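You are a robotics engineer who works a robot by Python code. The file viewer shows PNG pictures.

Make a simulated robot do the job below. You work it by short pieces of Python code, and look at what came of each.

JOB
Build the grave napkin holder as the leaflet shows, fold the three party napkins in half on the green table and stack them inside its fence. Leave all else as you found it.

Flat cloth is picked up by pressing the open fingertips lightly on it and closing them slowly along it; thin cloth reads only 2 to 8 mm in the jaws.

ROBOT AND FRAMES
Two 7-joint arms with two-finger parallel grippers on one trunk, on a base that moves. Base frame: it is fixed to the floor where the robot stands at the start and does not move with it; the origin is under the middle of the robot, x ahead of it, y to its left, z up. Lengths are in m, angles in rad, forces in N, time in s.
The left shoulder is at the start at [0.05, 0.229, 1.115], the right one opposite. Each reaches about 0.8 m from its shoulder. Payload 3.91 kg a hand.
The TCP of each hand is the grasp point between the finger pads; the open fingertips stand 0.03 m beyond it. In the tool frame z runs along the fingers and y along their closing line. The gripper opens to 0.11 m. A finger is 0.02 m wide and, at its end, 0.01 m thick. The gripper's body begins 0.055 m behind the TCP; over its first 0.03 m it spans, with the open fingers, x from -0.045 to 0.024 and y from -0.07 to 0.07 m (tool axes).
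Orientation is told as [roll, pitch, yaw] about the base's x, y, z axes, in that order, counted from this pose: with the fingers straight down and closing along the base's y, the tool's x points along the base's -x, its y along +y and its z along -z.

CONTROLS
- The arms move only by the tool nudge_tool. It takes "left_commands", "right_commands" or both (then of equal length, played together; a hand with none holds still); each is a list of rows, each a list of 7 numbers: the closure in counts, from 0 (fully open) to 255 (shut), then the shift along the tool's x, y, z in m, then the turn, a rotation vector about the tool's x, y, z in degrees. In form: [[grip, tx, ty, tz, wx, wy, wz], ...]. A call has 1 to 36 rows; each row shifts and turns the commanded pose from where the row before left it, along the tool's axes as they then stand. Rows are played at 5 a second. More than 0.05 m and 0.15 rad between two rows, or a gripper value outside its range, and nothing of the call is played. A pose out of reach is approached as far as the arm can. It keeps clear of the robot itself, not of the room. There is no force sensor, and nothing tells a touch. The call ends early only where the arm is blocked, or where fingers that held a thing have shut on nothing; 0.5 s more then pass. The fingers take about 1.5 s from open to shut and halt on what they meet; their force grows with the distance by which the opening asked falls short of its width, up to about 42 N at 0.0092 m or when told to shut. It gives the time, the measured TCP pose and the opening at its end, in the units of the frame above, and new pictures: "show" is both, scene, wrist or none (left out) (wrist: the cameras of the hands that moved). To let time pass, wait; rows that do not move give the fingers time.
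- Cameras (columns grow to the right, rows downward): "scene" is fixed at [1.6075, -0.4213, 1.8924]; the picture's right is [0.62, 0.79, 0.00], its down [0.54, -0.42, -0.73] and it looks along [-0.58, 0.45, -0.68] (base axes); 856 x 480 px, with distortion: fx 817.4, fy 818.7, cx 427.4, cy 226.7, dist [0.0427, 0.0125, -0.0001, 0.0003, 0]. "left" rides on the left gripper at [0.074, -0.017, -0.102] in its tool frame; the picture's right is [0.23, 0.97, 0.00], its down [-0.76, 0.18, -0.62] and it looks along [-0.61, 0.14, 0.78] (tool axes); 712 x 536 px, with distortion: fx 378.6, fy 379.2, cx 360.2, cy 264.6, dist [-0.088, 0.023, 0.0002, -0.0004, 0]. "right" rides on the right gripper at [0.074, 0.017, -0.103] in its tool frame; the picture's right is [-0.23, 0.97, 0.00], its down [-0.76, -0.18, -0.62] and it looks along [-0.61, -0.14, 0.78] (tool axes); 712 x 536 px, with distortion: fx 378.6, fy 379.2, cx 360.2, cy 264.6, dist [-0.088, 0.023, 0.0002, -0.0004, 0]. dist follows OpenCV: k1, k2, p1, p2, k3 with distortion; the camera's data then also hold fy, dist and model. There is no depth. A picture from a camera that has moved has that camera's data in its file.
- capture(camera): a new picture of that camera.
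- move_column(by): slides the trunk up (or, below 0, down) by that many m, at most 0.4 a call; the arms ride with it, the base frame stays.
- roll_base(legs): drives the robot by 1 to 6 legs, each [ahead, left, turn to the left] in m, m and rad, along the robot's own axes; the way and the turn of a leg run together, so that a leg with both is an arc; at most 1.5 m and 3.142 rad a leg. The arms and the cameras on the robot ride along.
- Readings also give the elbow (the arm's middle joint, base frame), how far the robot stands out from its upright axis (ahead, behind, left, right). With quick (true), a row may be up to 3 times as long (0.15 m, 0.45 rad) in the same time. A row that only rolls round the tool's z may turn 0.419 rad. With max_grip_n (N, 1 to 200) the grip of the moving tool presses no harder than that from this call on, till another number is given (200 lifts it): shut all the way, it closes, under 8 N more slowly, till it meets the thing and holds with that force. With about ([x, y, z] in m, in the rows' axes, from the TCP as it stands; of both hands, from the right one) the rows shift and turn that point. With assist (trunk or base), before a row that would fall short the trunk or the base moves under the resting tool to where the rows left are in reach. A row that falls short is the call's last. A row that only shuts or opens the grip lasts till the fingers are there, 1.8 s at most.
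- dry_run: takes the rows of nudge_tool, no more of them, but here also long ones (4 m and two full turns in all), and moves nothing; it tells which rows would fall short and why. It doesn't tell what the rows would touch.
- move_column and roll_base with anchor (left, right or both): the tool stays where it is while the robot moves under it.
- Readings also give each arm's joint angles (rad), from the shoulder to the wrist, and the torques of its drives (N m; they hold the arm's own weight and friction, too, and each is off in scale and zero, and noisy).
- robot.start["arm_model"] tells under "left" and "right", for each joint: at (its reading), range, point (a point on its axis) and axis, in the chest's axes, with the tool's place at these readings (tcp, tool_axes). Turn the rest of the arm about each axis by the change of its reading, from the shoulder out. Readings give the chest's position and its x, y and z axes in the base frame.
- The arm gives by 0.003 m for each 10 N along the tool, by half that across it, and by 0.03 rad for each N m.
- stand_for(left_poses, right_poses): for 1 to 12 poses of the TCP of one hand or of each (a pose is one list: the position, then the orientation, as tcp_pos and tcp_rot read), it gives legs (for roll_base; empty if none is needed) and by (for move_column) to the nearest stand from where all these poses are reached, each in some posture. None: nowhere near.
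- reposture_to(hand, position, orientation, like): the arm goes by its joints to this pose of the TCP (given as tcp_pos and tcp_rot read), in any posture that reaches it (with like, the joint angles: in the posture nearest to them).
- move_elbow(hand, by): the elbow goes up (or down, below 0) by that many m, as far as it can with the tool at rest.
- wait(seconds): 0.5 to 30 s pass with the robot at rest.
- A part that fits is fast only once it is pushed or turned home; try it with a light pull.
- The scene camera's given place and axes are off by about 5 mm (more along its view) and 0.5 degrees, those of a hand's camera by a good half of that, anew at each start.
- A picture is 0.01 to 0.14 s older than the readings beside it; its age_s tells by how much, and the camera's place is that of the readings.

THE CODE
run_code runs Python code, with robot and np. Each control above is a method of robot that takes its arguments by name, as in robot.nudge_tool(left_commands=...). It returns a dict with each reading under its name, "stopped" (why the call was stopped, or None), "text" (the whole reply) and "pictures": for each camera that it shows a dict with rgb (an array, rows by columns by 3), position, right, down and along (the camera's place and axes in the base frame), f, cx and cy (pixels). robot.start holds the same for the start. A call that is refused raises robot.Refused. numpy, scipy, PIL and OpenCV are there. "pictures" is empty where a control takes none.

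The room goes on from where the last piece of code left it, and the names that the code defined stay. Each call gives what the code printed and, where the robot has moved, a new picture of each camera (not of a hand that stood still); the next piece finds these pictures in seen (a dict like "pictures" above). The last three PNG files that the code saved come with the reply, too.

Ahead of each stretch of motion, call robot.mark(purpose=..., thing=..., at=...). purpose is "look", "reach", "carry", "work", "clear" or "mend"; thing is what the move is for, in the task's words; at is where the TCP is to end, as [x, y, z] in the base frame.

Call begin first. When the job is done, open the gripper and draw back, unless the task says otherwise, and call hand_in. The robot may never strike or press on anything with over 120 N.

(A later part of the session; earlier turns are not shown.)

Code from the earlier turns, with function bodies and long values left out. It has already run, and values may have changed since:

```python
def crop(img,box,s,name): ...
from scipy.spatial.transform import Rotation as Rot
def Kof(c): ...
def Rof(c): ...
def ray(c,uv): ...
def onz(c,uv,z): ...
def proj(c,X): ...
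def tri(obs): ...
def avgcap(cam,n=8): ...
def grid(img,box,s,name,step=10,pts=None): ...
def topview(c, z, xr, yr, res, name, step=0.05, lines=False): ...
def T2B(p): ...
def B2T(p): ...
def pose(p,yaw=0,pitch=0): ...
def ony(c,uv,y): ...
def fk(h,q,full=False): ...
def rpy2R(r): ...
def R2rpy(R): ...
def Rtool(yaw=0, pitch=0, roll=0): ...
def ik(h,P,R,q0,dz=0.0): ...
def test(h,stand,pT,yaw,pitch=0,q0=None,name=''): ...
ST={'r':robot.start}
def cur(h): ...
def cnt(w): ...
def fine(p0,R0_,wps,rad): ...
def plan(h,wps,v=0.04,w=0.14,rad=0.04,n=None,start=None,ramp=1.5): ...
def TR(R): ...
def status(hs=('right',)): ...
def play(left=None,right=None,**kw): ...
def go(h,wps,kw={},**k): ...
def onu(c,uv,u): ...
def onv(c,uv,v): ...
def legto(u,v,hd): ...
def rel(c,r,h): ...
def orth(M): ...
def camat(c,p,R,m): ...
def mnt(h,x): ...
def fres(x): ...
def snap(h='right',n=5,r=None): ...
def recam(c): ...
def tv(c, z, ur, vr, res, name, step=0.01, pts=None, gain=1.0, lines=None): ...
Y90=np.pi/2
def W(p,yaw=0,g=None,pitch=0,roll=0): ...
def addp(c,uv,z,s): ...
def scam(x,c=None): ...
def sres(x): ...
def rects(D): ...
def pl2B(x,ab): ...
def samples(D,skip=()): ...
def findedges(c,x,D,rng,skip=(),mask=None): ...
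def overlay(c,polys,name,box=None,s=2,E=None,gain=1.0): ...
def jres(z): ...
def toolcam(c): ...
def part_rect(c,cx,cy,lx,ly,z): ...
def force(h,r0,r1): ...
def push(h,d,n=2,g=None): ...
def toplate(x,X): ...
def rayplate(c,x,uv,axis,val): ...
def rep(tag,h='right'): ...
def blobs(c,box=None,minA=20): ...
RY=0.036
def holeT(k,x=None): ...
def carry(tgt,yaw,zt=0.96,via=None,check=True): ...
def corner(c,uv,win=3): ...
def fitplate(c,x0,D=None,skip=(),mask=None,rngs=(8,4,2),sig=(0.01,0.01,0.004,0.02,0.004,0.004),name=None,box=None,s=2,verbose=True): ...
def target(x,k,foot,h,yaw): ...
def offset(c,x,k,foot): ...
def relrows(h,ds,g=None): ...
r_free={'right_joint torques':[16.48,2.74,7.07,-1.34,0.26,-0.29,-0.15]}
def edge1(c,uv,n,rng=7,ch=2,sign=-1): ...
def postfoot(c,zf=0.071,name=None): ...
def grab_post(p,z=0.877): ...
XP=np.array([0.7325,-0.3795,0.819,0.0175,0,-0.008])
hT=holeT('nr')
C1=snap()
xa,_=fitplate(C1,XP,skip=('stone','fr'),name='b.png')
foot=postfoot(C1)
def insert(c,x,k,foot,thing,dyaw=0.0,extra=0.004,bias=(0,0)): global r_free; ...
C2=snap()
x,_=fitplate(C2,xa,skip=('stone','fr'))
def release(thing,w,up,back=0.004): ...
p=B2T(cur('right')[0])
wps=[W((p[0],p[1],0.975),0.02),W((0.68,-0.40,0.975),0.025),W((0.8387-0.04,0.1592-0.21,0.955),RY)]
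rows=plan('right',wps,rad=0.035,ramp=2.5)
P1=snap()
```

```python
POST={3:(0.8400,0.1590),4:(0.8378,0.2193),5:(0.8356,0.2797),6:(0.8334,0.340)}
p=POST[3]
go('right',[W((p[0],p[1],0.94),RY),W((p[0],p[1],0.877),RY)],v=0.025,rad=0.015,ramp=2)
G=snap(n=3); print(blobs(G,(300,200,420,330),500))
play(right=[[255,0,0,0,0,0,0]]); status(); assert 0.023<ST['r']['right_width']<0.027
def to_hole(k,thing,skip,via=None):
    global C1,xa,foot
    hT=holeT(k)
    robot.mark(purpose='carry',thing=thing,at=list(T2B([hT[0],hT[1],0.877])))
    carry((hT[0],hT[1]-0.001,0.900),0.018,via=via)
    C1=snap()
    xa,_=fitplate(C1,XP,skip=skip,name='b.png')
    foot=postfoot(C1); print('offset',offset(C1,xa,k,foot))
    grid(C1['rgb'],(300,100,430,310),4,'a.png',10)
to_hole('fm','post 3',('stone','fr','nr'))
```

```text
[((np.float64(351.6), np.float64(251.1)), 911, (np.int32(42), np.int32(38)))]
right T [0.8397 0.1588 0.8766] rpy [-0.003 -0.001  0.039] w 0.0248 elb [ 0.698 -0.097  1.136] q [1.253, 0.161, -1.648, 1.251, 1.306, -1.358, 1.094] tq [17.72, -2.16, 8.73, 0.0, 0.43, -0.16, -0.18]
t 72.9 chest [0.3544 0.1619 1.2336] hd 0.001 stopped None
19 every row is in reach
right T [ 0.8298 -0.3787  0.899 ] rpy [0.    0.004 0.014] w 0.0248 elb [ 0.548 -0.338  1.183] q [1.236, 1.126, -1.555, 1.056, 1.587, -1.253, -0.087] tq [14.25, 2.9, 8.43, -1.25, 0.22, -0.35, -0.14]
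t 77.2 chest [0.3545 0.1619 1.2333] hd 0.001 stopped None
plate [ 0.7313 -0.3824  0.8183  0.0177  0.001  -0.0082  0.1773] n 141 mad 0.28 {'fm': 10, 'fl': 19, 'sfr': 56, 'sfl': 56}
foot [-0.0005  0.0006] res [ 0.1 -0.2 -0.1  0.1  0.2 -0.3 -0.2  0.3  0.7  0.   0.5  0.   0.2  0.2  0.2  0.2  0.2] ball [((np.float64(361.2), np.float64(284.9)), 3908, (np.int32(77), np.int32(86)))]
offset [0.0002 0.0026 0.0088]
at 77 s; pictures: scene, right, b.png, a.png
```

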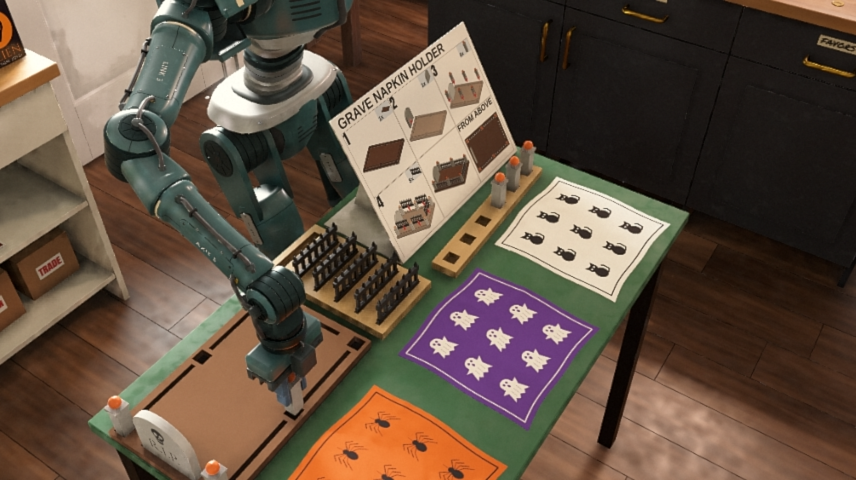

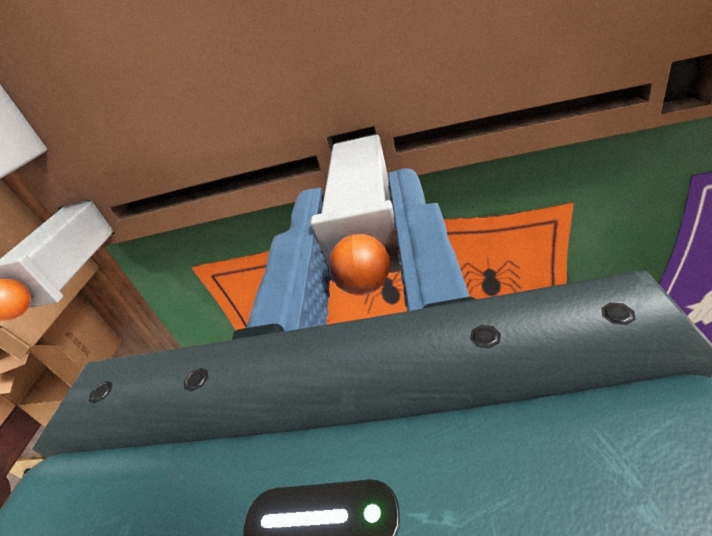

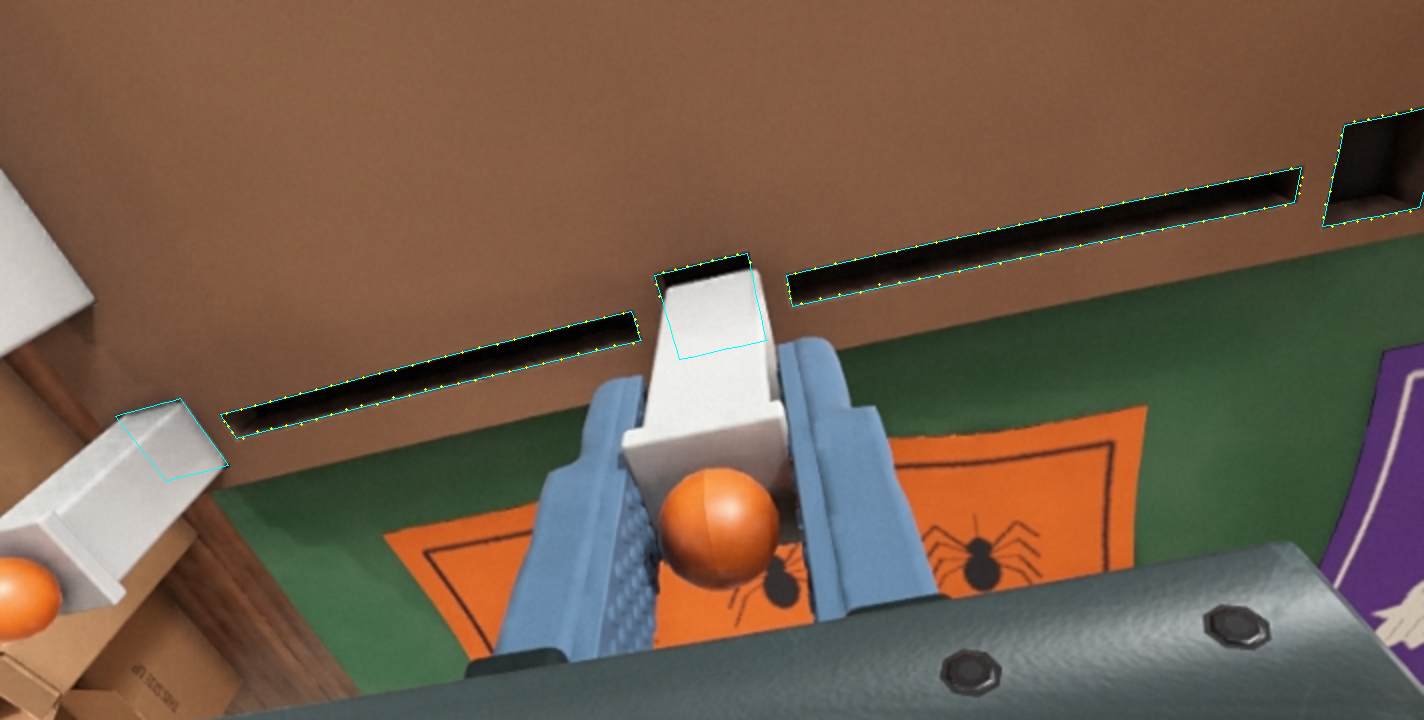

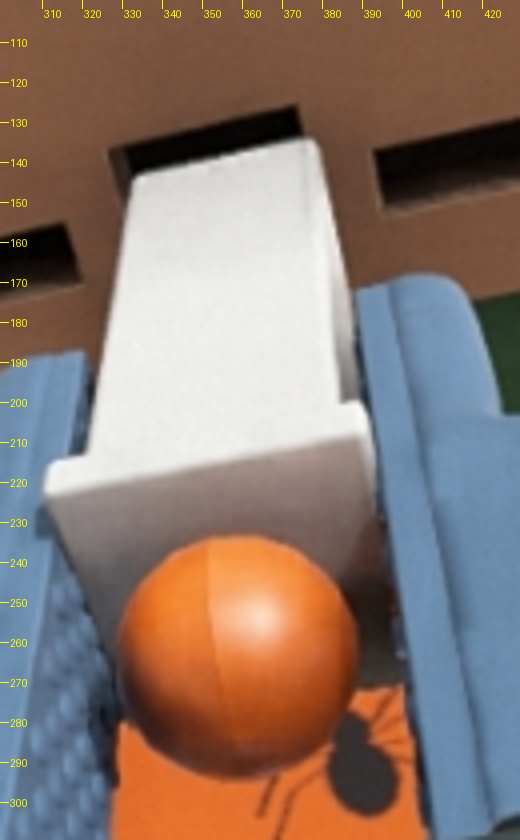

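```python
def finish(k,thing,skip,bias=(-0.0002,-0.0004)):
    dep=insert(C1,xa,k,foot,thing,bias=bias,extra=0.003)
    c=snap(n=3); x,_=fitplate(c,xa,skip=skip+(k,),verbose=False); o=offset(c,x,k,foot); print('seated',o)
    grid(c['rgb'],(300,100,430,310),3,'c.png',10)
    assert dep>0.0105 and o[2]<-0.011
def fetch_post(i,via=None):
    p=POST[i]; robot.mark(purpose='reach',thing='post %d'%i,at=list(T2B([p[0],p[1],0.877])))
    carry((p[0],p[1],0.925),RY,zt=0.965,via=via)
    go('right',[W((p[0],p[1],0.905),RY),W((p[0],p[1],0.877),RY)],v=0.02,rad=0.008)
    play(right=[[255,0,0,0,0,0,0]]); status(); assert 0.023<ST['r']['right_width']<0.027
finish('fm','post 3',('stone','fr','nr'))
release('post 3',0.044,0.08,back=0.003)
fetch_post(4)
to_hole('nm','post 4',('stone','fr','nr','fm'),via=[(0.815,-0.08)])
```

```text
in [ 0.8292 -0.3816  0.8767] [0.    0.002 0.014] F [ 1.4 -1.2 -8.8] 0.0248 78.7 None
depth 0.0135
seated [ 0.0001 -0.0004 -0.0139]
21 every row is in reach
right T [0.8377 0.219  0.9256] rpy [ 0.005 -0.002  0.037] w 0.0439 elb [ 0.705 -0.048  1.156] q [1.321, 0.005, -1.595, 1.164, 1.353, -1.445, 1.136] tq [17.71, -1.83, 8.85, 0.07, 0.27, -0.07, -0.14]
t 84.1 chest [0.3544 0.1619 1.2335] hd 0.001 stopped None
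right T [0.837  0.2186 0.877 ] rpy [-0.007  0.002  0.037] w 0.0248 elb [ 0.697 -0.038  1.135] q [1.251, -0.031, -1.653, 1.068, 1.319, -1.363, 1.103] tq [17.99, -3.27, 8.49, -0.31, 0.46, -0.2, -0.25]
t 86.1 chest [0.3544 0.1619 1.234 ] hd 0.001 stopped None
22 every row is in reach
right T [ 0.6341 -0.3816  0.8977] rpy [0.002 0.    0.015] w 0.0248 elb [ 0.375 -0.376  1.241] q [1.215, 1.731, -1.751, 1.777, 1.515, -1.038, 0.04] tq [4.87, 3.23, 8.82, -0.93, 0.24, -0.33, -0.13]
t 90.9 chest [0.3545 0.1619 1.2337] hd 0.001 stopped None
plate [ 0.7344 -0.3838  0.8191  0.0199  0.0016 -0.0086  0.0617] n 179 mad 0.33 {'nm': 10, 'nl': 23, 'snr': 55, 'snl': 56, 'end': 35}
foot [-0.0004  0.001 ] res [-0.4 -0.1  0.1  0.3 -0.3 -0.1  0.1  0.5  0.3  0.2  0.1 -0.   0.1  0.2  0.2  0.2  0.1] ball [((np.float64(359.7), np.float64(267.9)), 1597, (np.int32(57), np.int32(55)))]
offset [-0.0014  0.0054  0.0085]
at 91 s; pictures: scene, right, c.png, b.png, a.png
```

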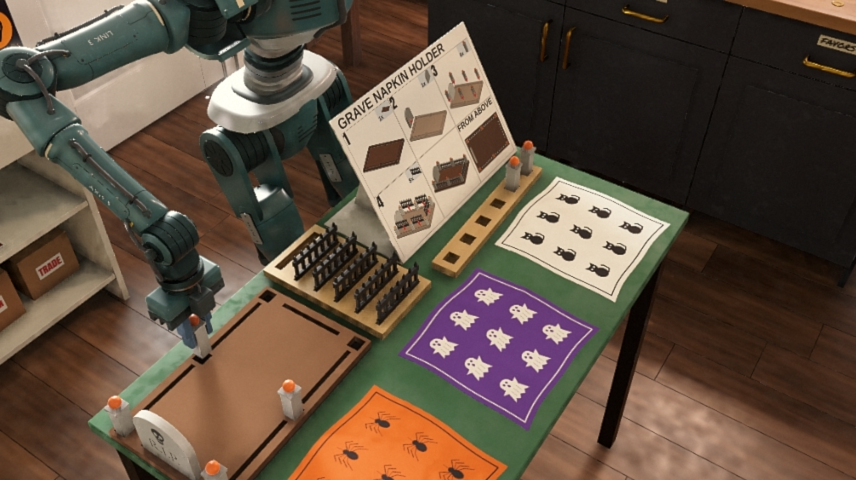

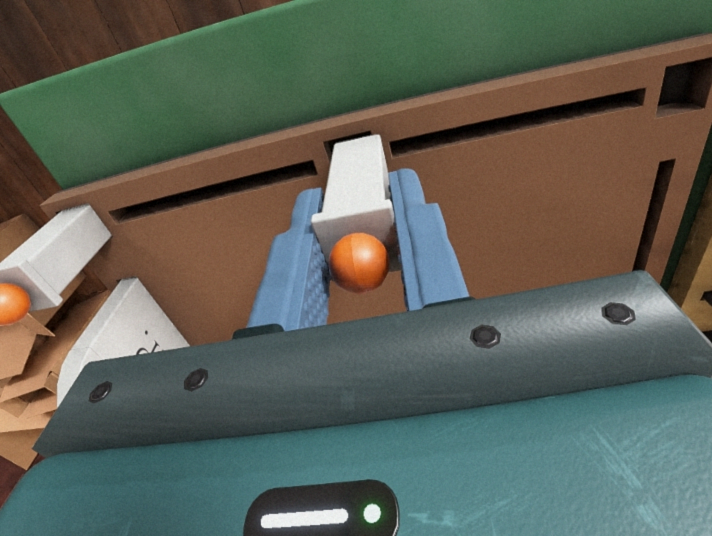

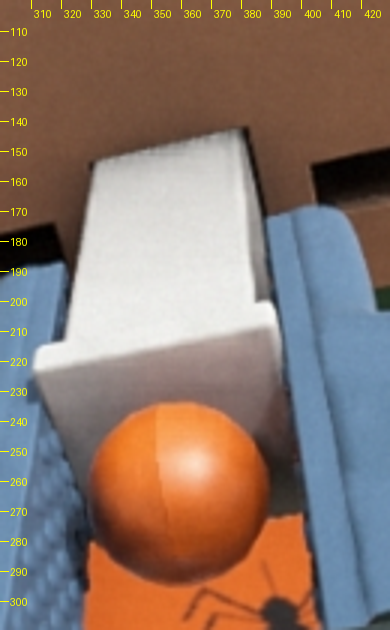

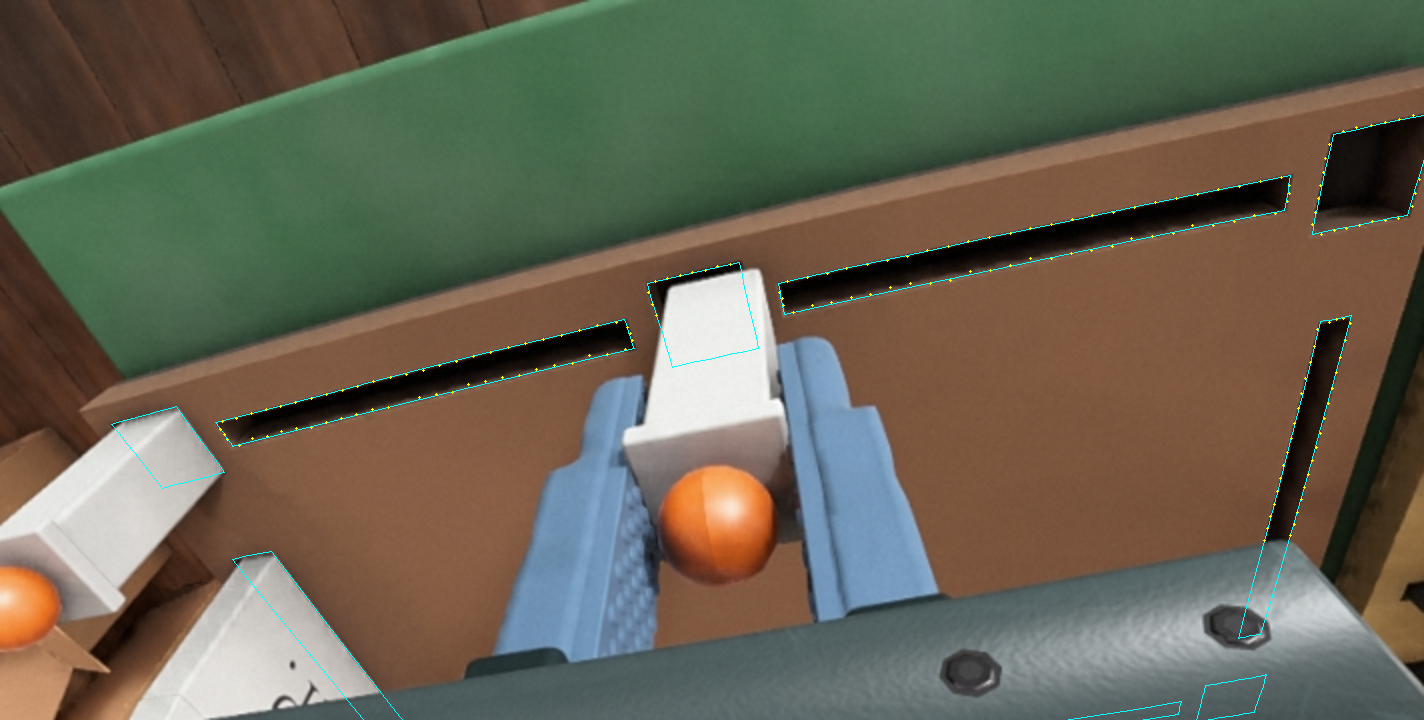

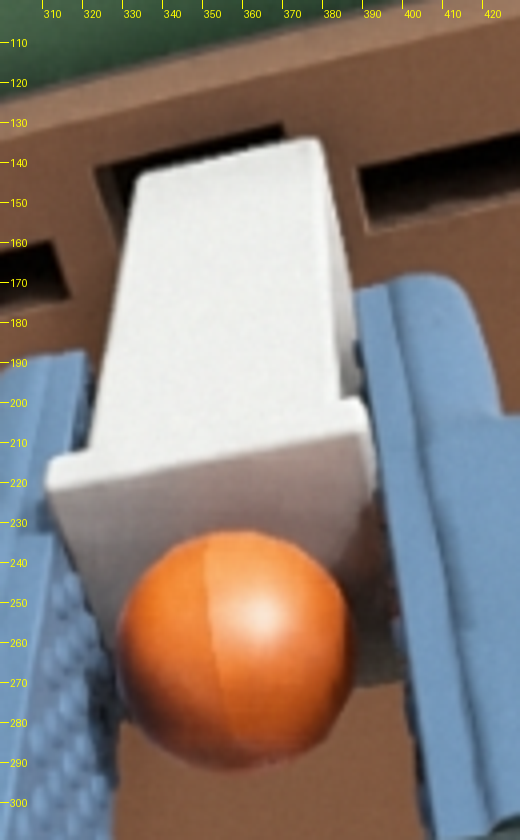

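```python
finish('nm','post 4',('stone','fr','nr','fm'),bias=(-0.0002,-0.0002))
release('post 4',0.044,0.08,back=0.003)
XP=np.array([0.732,-0.383,0.819,0.018,0,-0.008])
fetch_post(5,via=[(0.81,-0.1)])
to_hole('fl','post 5',('stone','fr','nr','fm','nm'))
```

```text
in [ 0.6354 -0.3869  0.8762] [ 0.    -0.002  0.015] F [-1.2 -0.3 -5.9] 0.0248 92.6 None
depth 0.0130
seated [-0.0004 -0.0003 -0.0133]
24 every row is in reach
right T [0.8345 0.2792 0.9264] rpy [0.007 0.    0.039] w 0.0439 elb [0.694 0.016 1.157] q [1.311, -0.202, -1.583, 0.925, 1.347, -1.445, 1.105] tq [18.14, -2.94, 8.01, -0.11, 0.4, -0.19, -0.17]
t 98.6 chest [0.3542 0.162  1.2336] hd 0.001 stopped None
right T [0.8355 0.2796 0.8774] rpy [-0.003  0.004  0.037] w 0.0248 elb [0.682 0.031 1.137] q [1.239, -0.257, -1.651, 0.791, 1.337, -1.358, 1.047] tq [17.39, -3.53, 6.69, 0.0, 0.33, -0.2, -0.21]
t 100.4 chest [0.3545 0.1621 1.2343] hd 0.001 stopped None
18 every row is in reach
right T [ 0.8258 -0.2194  0.9004] rpy [ 0.    -0.002  0.013] w 0.0248 elb [ 0.562 -0.33   1.183] q [1.264, 1.073, -1.599, 1.518, 1.435, -1.265, 0.456] tq [14.49, 2.33, 9.16, -0.32, 0.43, -0.19, -0.14]
t 104.5 chest [0.3542 0.1618 1.2332] hd 0.001 stopped None
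plate [ 0.7305 -0.3868  0.8195  0.02    0.0013 -0.0081  0.1269] n 85 mad 0.23 {'fl': 9, 'sfr': 5, 'sfl': 56, 'end': 15}
foot [0.0005 0.0001] res [-0.1  0.1 -0.4 -0.1  0.   0.3 -0.4  0.   0.2  0.6  0.2  0.6 -0.1  0.7  0.8  0.5  0.1] ball [((np.float64(359.6), np.float64(258.8)), 2309, (np.int32(59), np.int32(59)))]
offset [-0.0003  0.0021  0.0089]
at 104 s; pictures: scene, right, c.png, b.png, a.png
```

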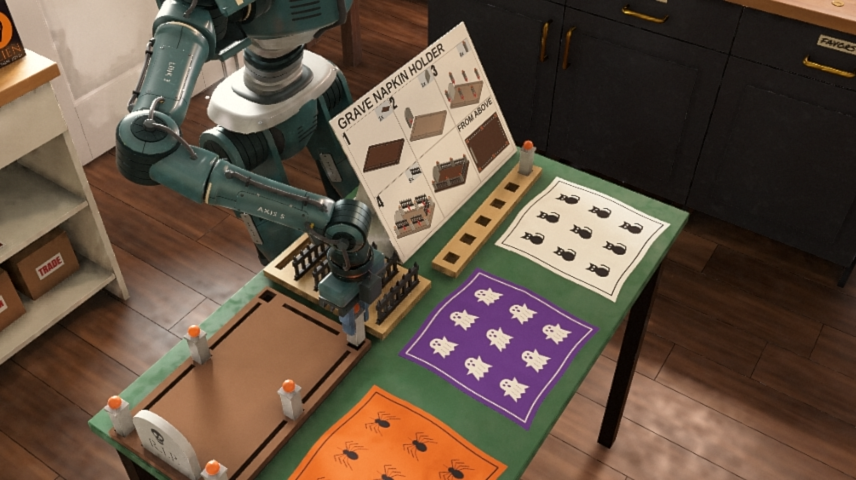

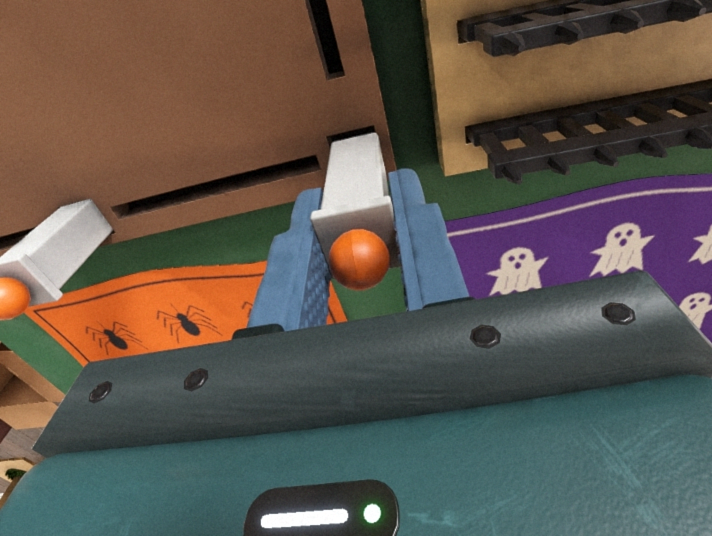

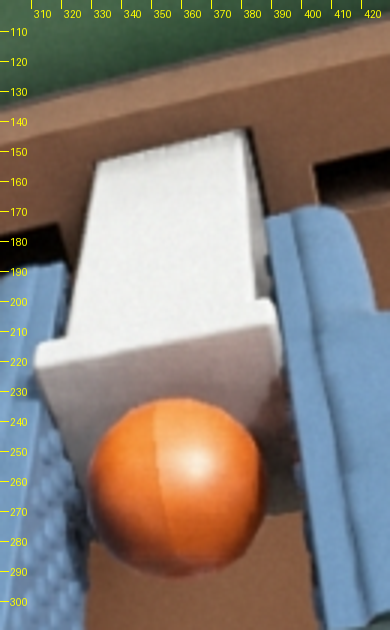

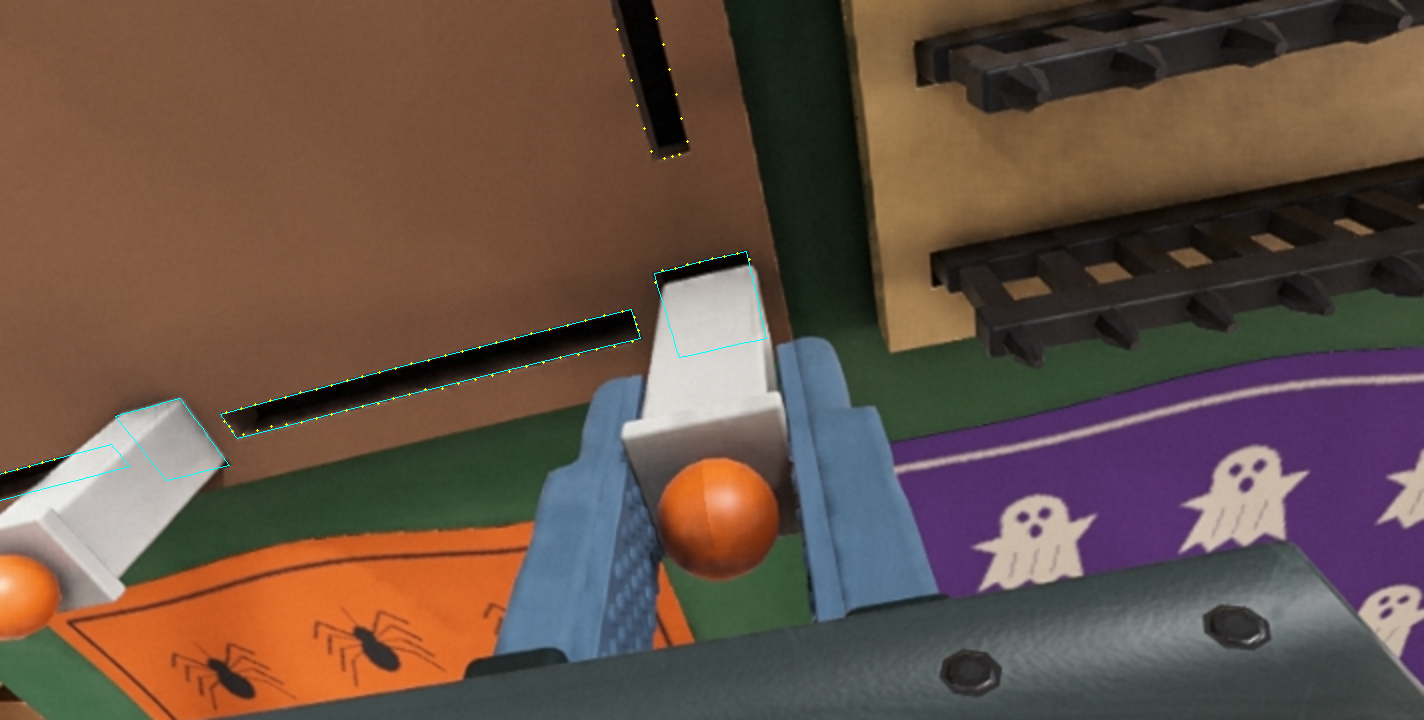

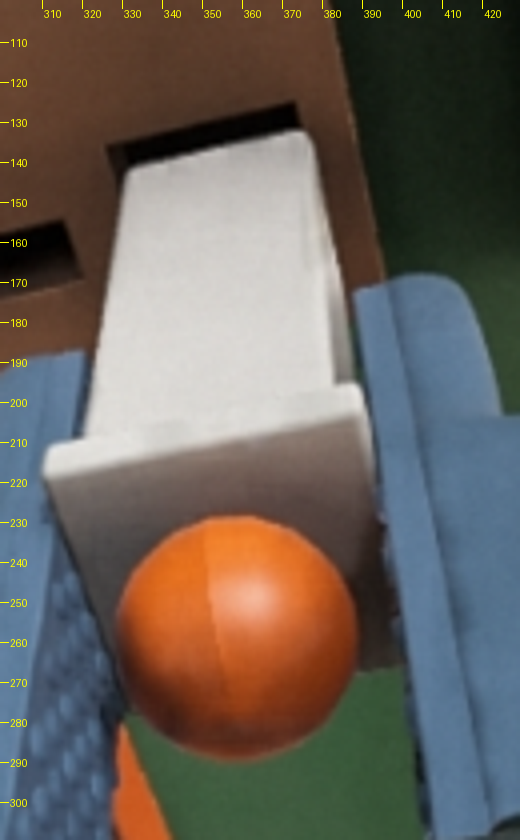

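```python
finish('fl','post 5',('stone','fr','nr','fm','nm'),bias=(-0.0001,-0.0001))
release('post 5',0.044,0.08,back=0.003)
p6=POST[6]; robot.mark(purpose='reach',thing='post 6',at=list(T2B([p6[0],p6[1],0.877])))
cc=B2T(ST['r']['chest position']); dA=0.2
test('right',(cc[0],cc[1],dA,1.234),(p6[0],p6[1],0.877),RY,name='p6')
rel6=Rot.from_euler('z',-dA).apply([p6[0]-cc[0],p6[1]-cc[1],0])
p=B2T(cur('right')[0])
wps=[W((p[0],p[1],0.96),0.015),W((cc[0]+rel6[0],cc[1]+rel6[1],0.955),RY-dA)]
rows=plan('right',wps,rad=0.03,ramp=2.5); t=robot.dry_run(right_commands=rows)['text']; print(len(rows),t,rel6); assert 'every' in t
play(right=rows); status()
ST['r']=robot.roll_base(legs=[[0,0,dA]]); status(('left','right'))
P1=snap()
tv(P1,0.8195,(0.76,0.92),(0.18,0.42),0.0002,'b.png',gain=1.3);
```

```text
in [ 0.8264 -0.2211  0.8783] [ 0.    -0.002  0.013] F [  4.2   1.6 -12.6] 0.0248 106.0 None
depth 0.0132
seated [ 0.0005  0.0002 -0.013 ]
p6 [0.833 0.34  0.877] err 0.000 q [ 1.3  -0.17 -1.75  0.83  1.46 -1.3   1.2 ] leaf 0.111 elb [0.72 0.07 1.15]
16 every row is in reach [0.5048 0.0795 0.    ]
right T [0.8588 0.2408 0.9561] rpy [-0.004  0.002 -0.16 ] w 0.0439 elb [ 0.705 -0.015  1.173] q [1.372, -0.105, -1.553, 0.984, 1.386, -1.497, 1.255] tq [18.09, -1.81, 8.32, 0.22, 0.27, -0.08, -0.13]
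t 110.5 chest [0.3543 0.1618 1.2333] hd 0.001 stopped None
left T [0.6458 0.5993 1.1876] rpy [-0.003  0.007  0.205] w 0.1099 elb [0.356 0.676 1.369] q [-0.26, 2.026, 0.461, 1.922, 2.047, -1.574, 0.518] tq [8.64, 10.58, 6.83, -2.89, -0.02, -0.23, 0.04]
right T [0.8331 0.3399 0.9556] rpy [-0.003  0.002  0.041] w 0.0439 elb [0.733 0.059 1.173] q [1.372, -0.105, -1.555, 0.984, 1.386, -1.496, 1.255] tq [18.3, -2.65, 8.69, 0.03, 0.46, -0.09, -0.25]
t 111.7 chest [0.3548 0.1615 1.2333] hd 0.203 stopped None
at 112 s; pictures: scene, right, left, c.png, b.png
```

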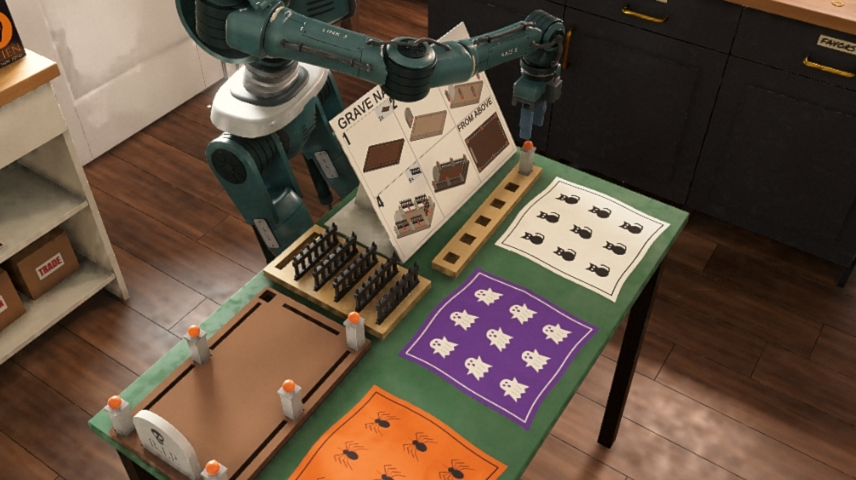

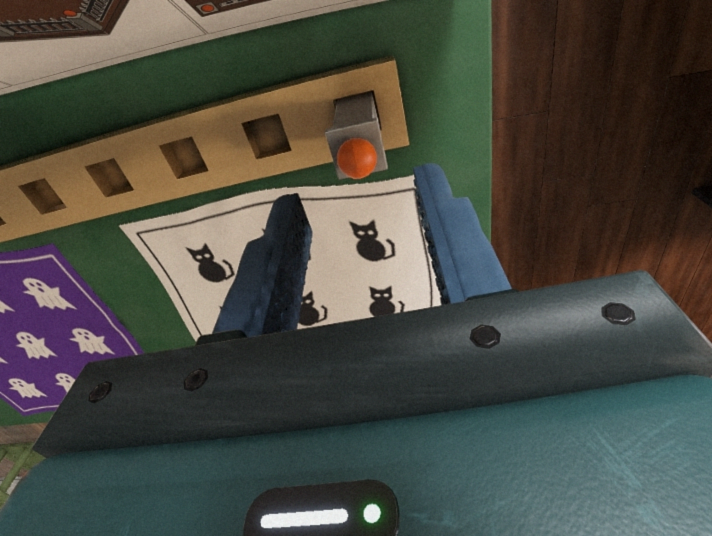

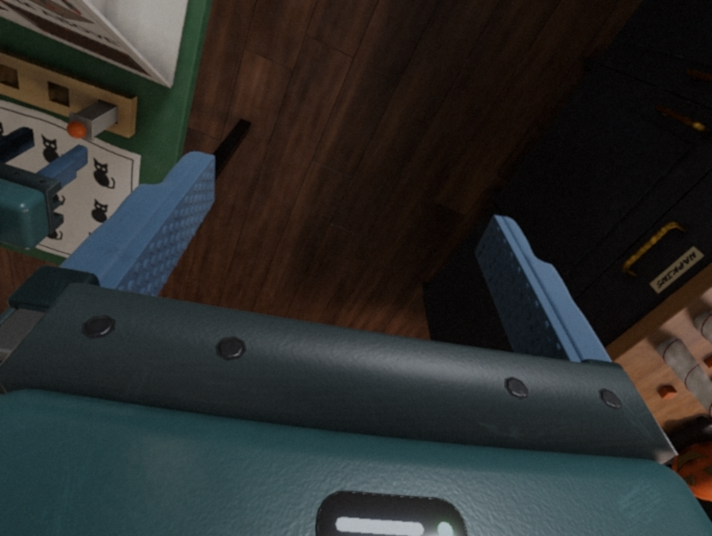

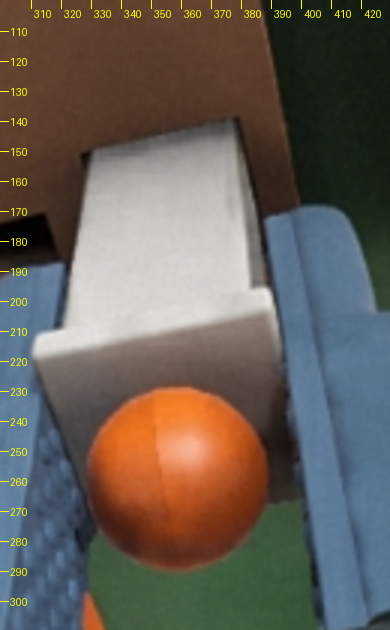

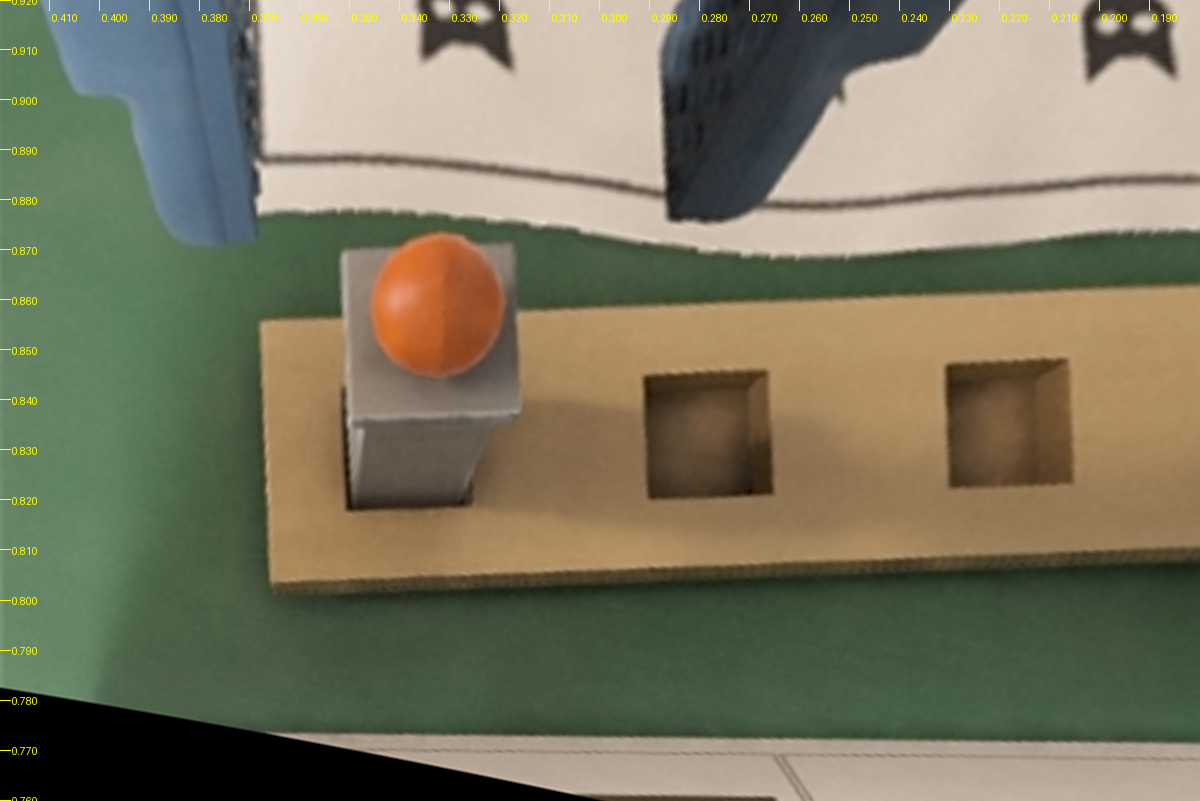

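```python
grab_post((0.8318,0.3386))
hT=holeT('nl'); robot.mark(purpose='carry',thing='post 6',at=list(T2B([hT[0],hT[1],0.877])))
p=B2T(cur('right')[0])
go('right',[W((p[0],p[1],0.96),RY)],v=0.03,ramp=2)
ST['r']=robot.roll_base(legs=[legto(0.32,0.02,0)]); status(('left','right'))
assert not ST['r']['stopped']
to_hole('nl','post 6',('stone','fr','nr','fm','nm','fl'),via=[(0.80,-0.085)])
```

```text
right T [0.8314 0.339  0.8773] rpy [-0.002  0.002  0.041] w 0.0248 elb [0.716 0.069 1.132] q [1.232, -0.148, -1.599, 0.85, 1.302, -1.374, 1.192] tq [18.19, -2.74, 6.79, 0.28, 0.31, -0.25, -0.25]
t 114.0 chest [0.3543 0.1618 1.2333] hd 0.203 stopped None
left T [0.6933 0.3917 1.1871] rpy [-0.004  0.009  0.004] w 0.1099 elb [0.425 0.524 1.369] q [-0.26, 2.028, 0.461, 1.922, 2.047, -1.576, 0.518] tq [9.64, 9.73, 6.62, -2.51, 0.02, -0.27, 0.03]
right T [0.8228 0.099  0.9602] rpy [-0.002 -0.002 -0.169] w 0.0248 elb [ 0.671 -0.16   1.174] q [1.377, -0.093, -1.548, 1.011, 1.384, -1.503, 1.276] tq [19.52, -2.99, 8.3, -0.35, 0.34, -0.31, -0.2]
t 117.4 chest [0.3203 0.021  1.2333] hd 0.003 stopped None
14 every row is in reach
right T [ 0.6312 -0.2226  0.8997] rpy [-0.     0.003  0.018] w 0.0248 elb [ 0.504 -0.482  1.172] q [1.155, 1.14, -1.669, 2.251, 1.129, -1.323, 1.157] tq [9.95, 0.79, 8.01, 0.68, 0.45, -0.25, -0.18]
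t 121.2 chest [0.3201 0.0202 1.2334] hd 0.003 stopped None
plate [ 0.7335 -0.3883  0.8197  0.0193 -0.0001 -0.0082  0.3006] n 83 mad 0.16 {'nl': 10, 'snr': 4, 'snl': 56, 'end': 13}
foot [-0.0011  0.0001] res [-0.2 -0.   0.1 -0.4 -0.2 -0.   0.1  0.7  0.4  0.2  0.1  0.6  0.6  0.4 -0.2  3.1  3.1] ball [((np.float64(359.0), np.float64(260.2)), 2017, (np.int32(54), np.int32(53)))]
offset [0.0003 0.0043 0.0099]
at 121 s; pictures: scene, right, left, b.png, a.png
```

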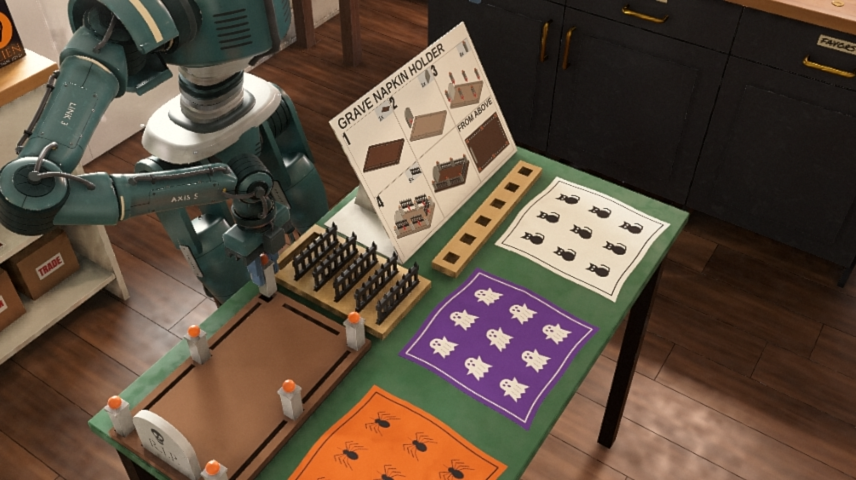

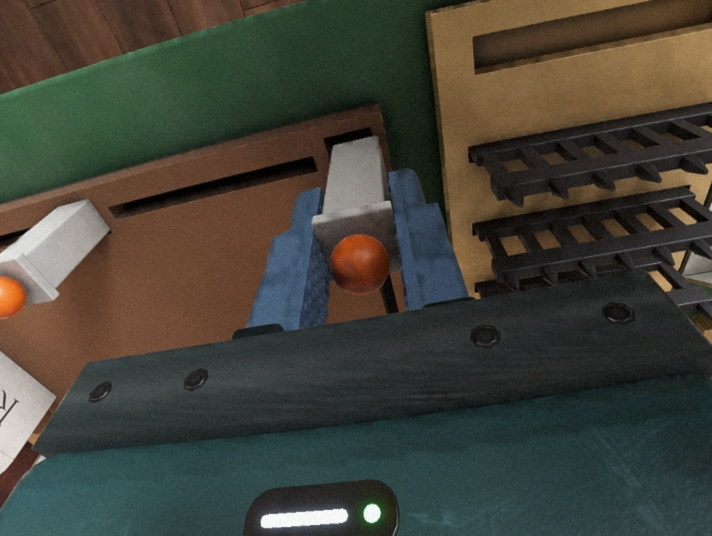

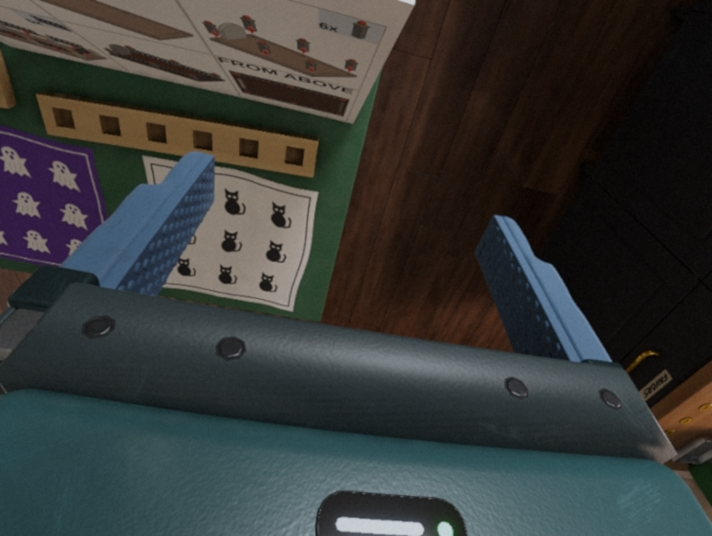

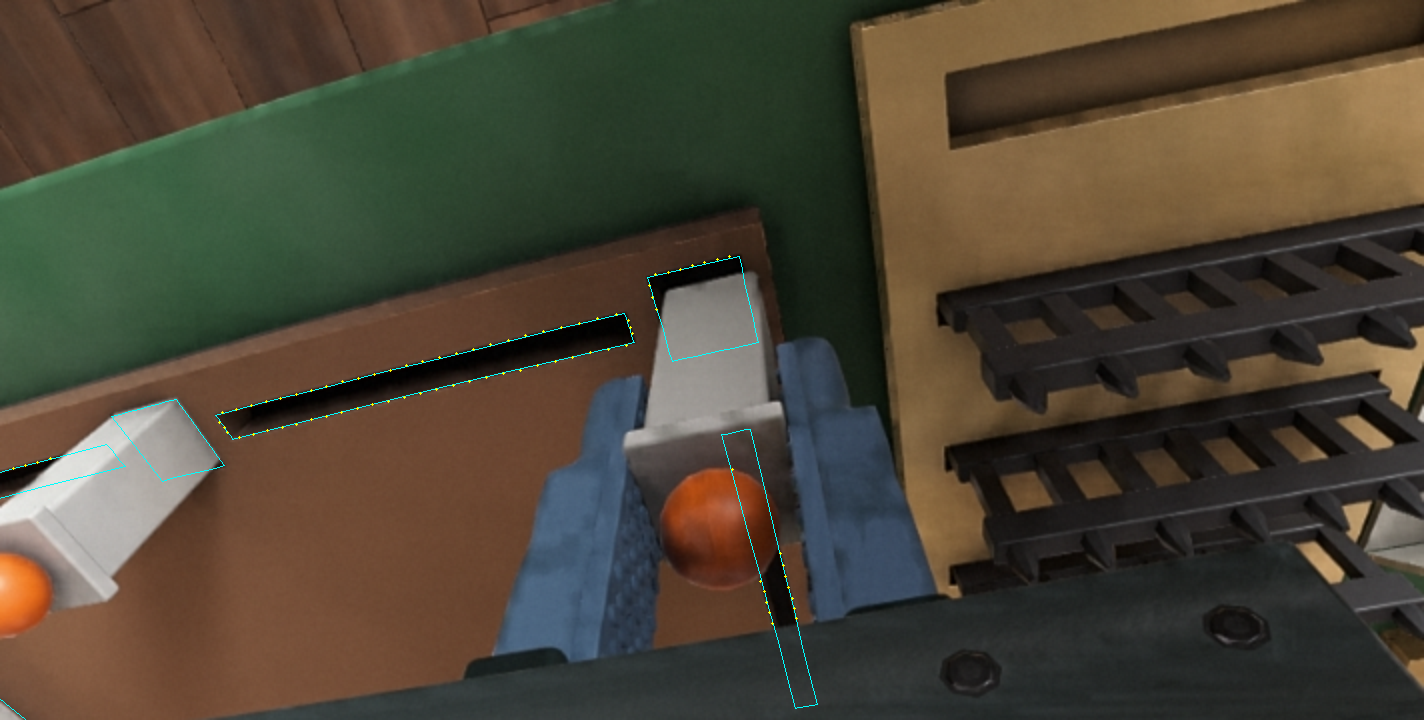

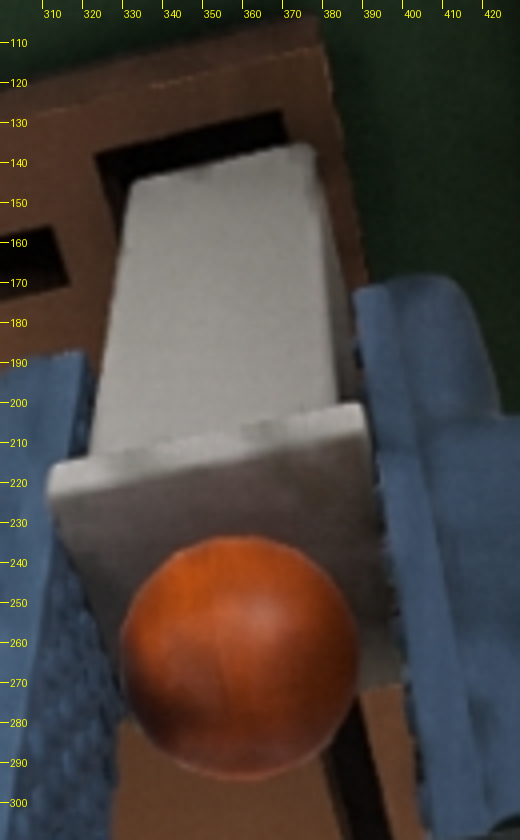

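```python
finish('nl','post 6',('stone','fr','nr','fm','nm','fl'),bias=(-0.0001,-0.0001))
release('post 6',0.044,0.07,back=0.003)
FEN={i+1:(0.6437+0.047*i,-0.1055+0.0002*i) for i in range(5)}
FY=Y90+0.004
robot.mark(purpose='reach',thing='fence 1',at=list(T2B([*FEN[1],0.86])))
p=B2T(cur('right')[0])
wps=[W((p[0],p[1],0.945),0.018),W((0.643,-0.14,0.945),FY-0.12,cnt(0.028)),W((*FEN[1],0.915),FY)]
rows=plan('right',wps,rad=0.015,ramp=2); t=robot.dry_run(right_commands=rows)['text']; print(len(rows),t); assert 'every' in t
play(right=rows); status()
F1=snap()
tv(F1,0.8195,(0.6,0.85),(-0.2,-0.02),0.0002,'b.png',gain=1.6);
grid(F1['rgb'],(180,0,480,300),4,'a.png',10)
```

```text
in [ 0.6307 -0.2269  0.8771] [-0.002  0.002  0.018] F [ -0.1  -0.2 -10.4] 0.0248 122.8 None
depth 0.0127
seated [ 0.0001 -0.0004 -0.0134]
16 every row is in reach
right T [ 0.6432 -0.1058  0.9163] rpy [0.002 0.002 1.571] w 0.0277 elb [ 0.607 -0.398  1.165] q [1.304, 0.717, -1.754, 2.175, 1.199, -1.4, -0.063] tq [12.38, -0.55, 8.48, 0.58, 0.29, -0.17, -0.17]
t 127.3 chest [0.3201 0.02   1.2336] hd 0.003 stopped None
at 127 s; pictures: scene, right, c.png, b.png, a.png
```

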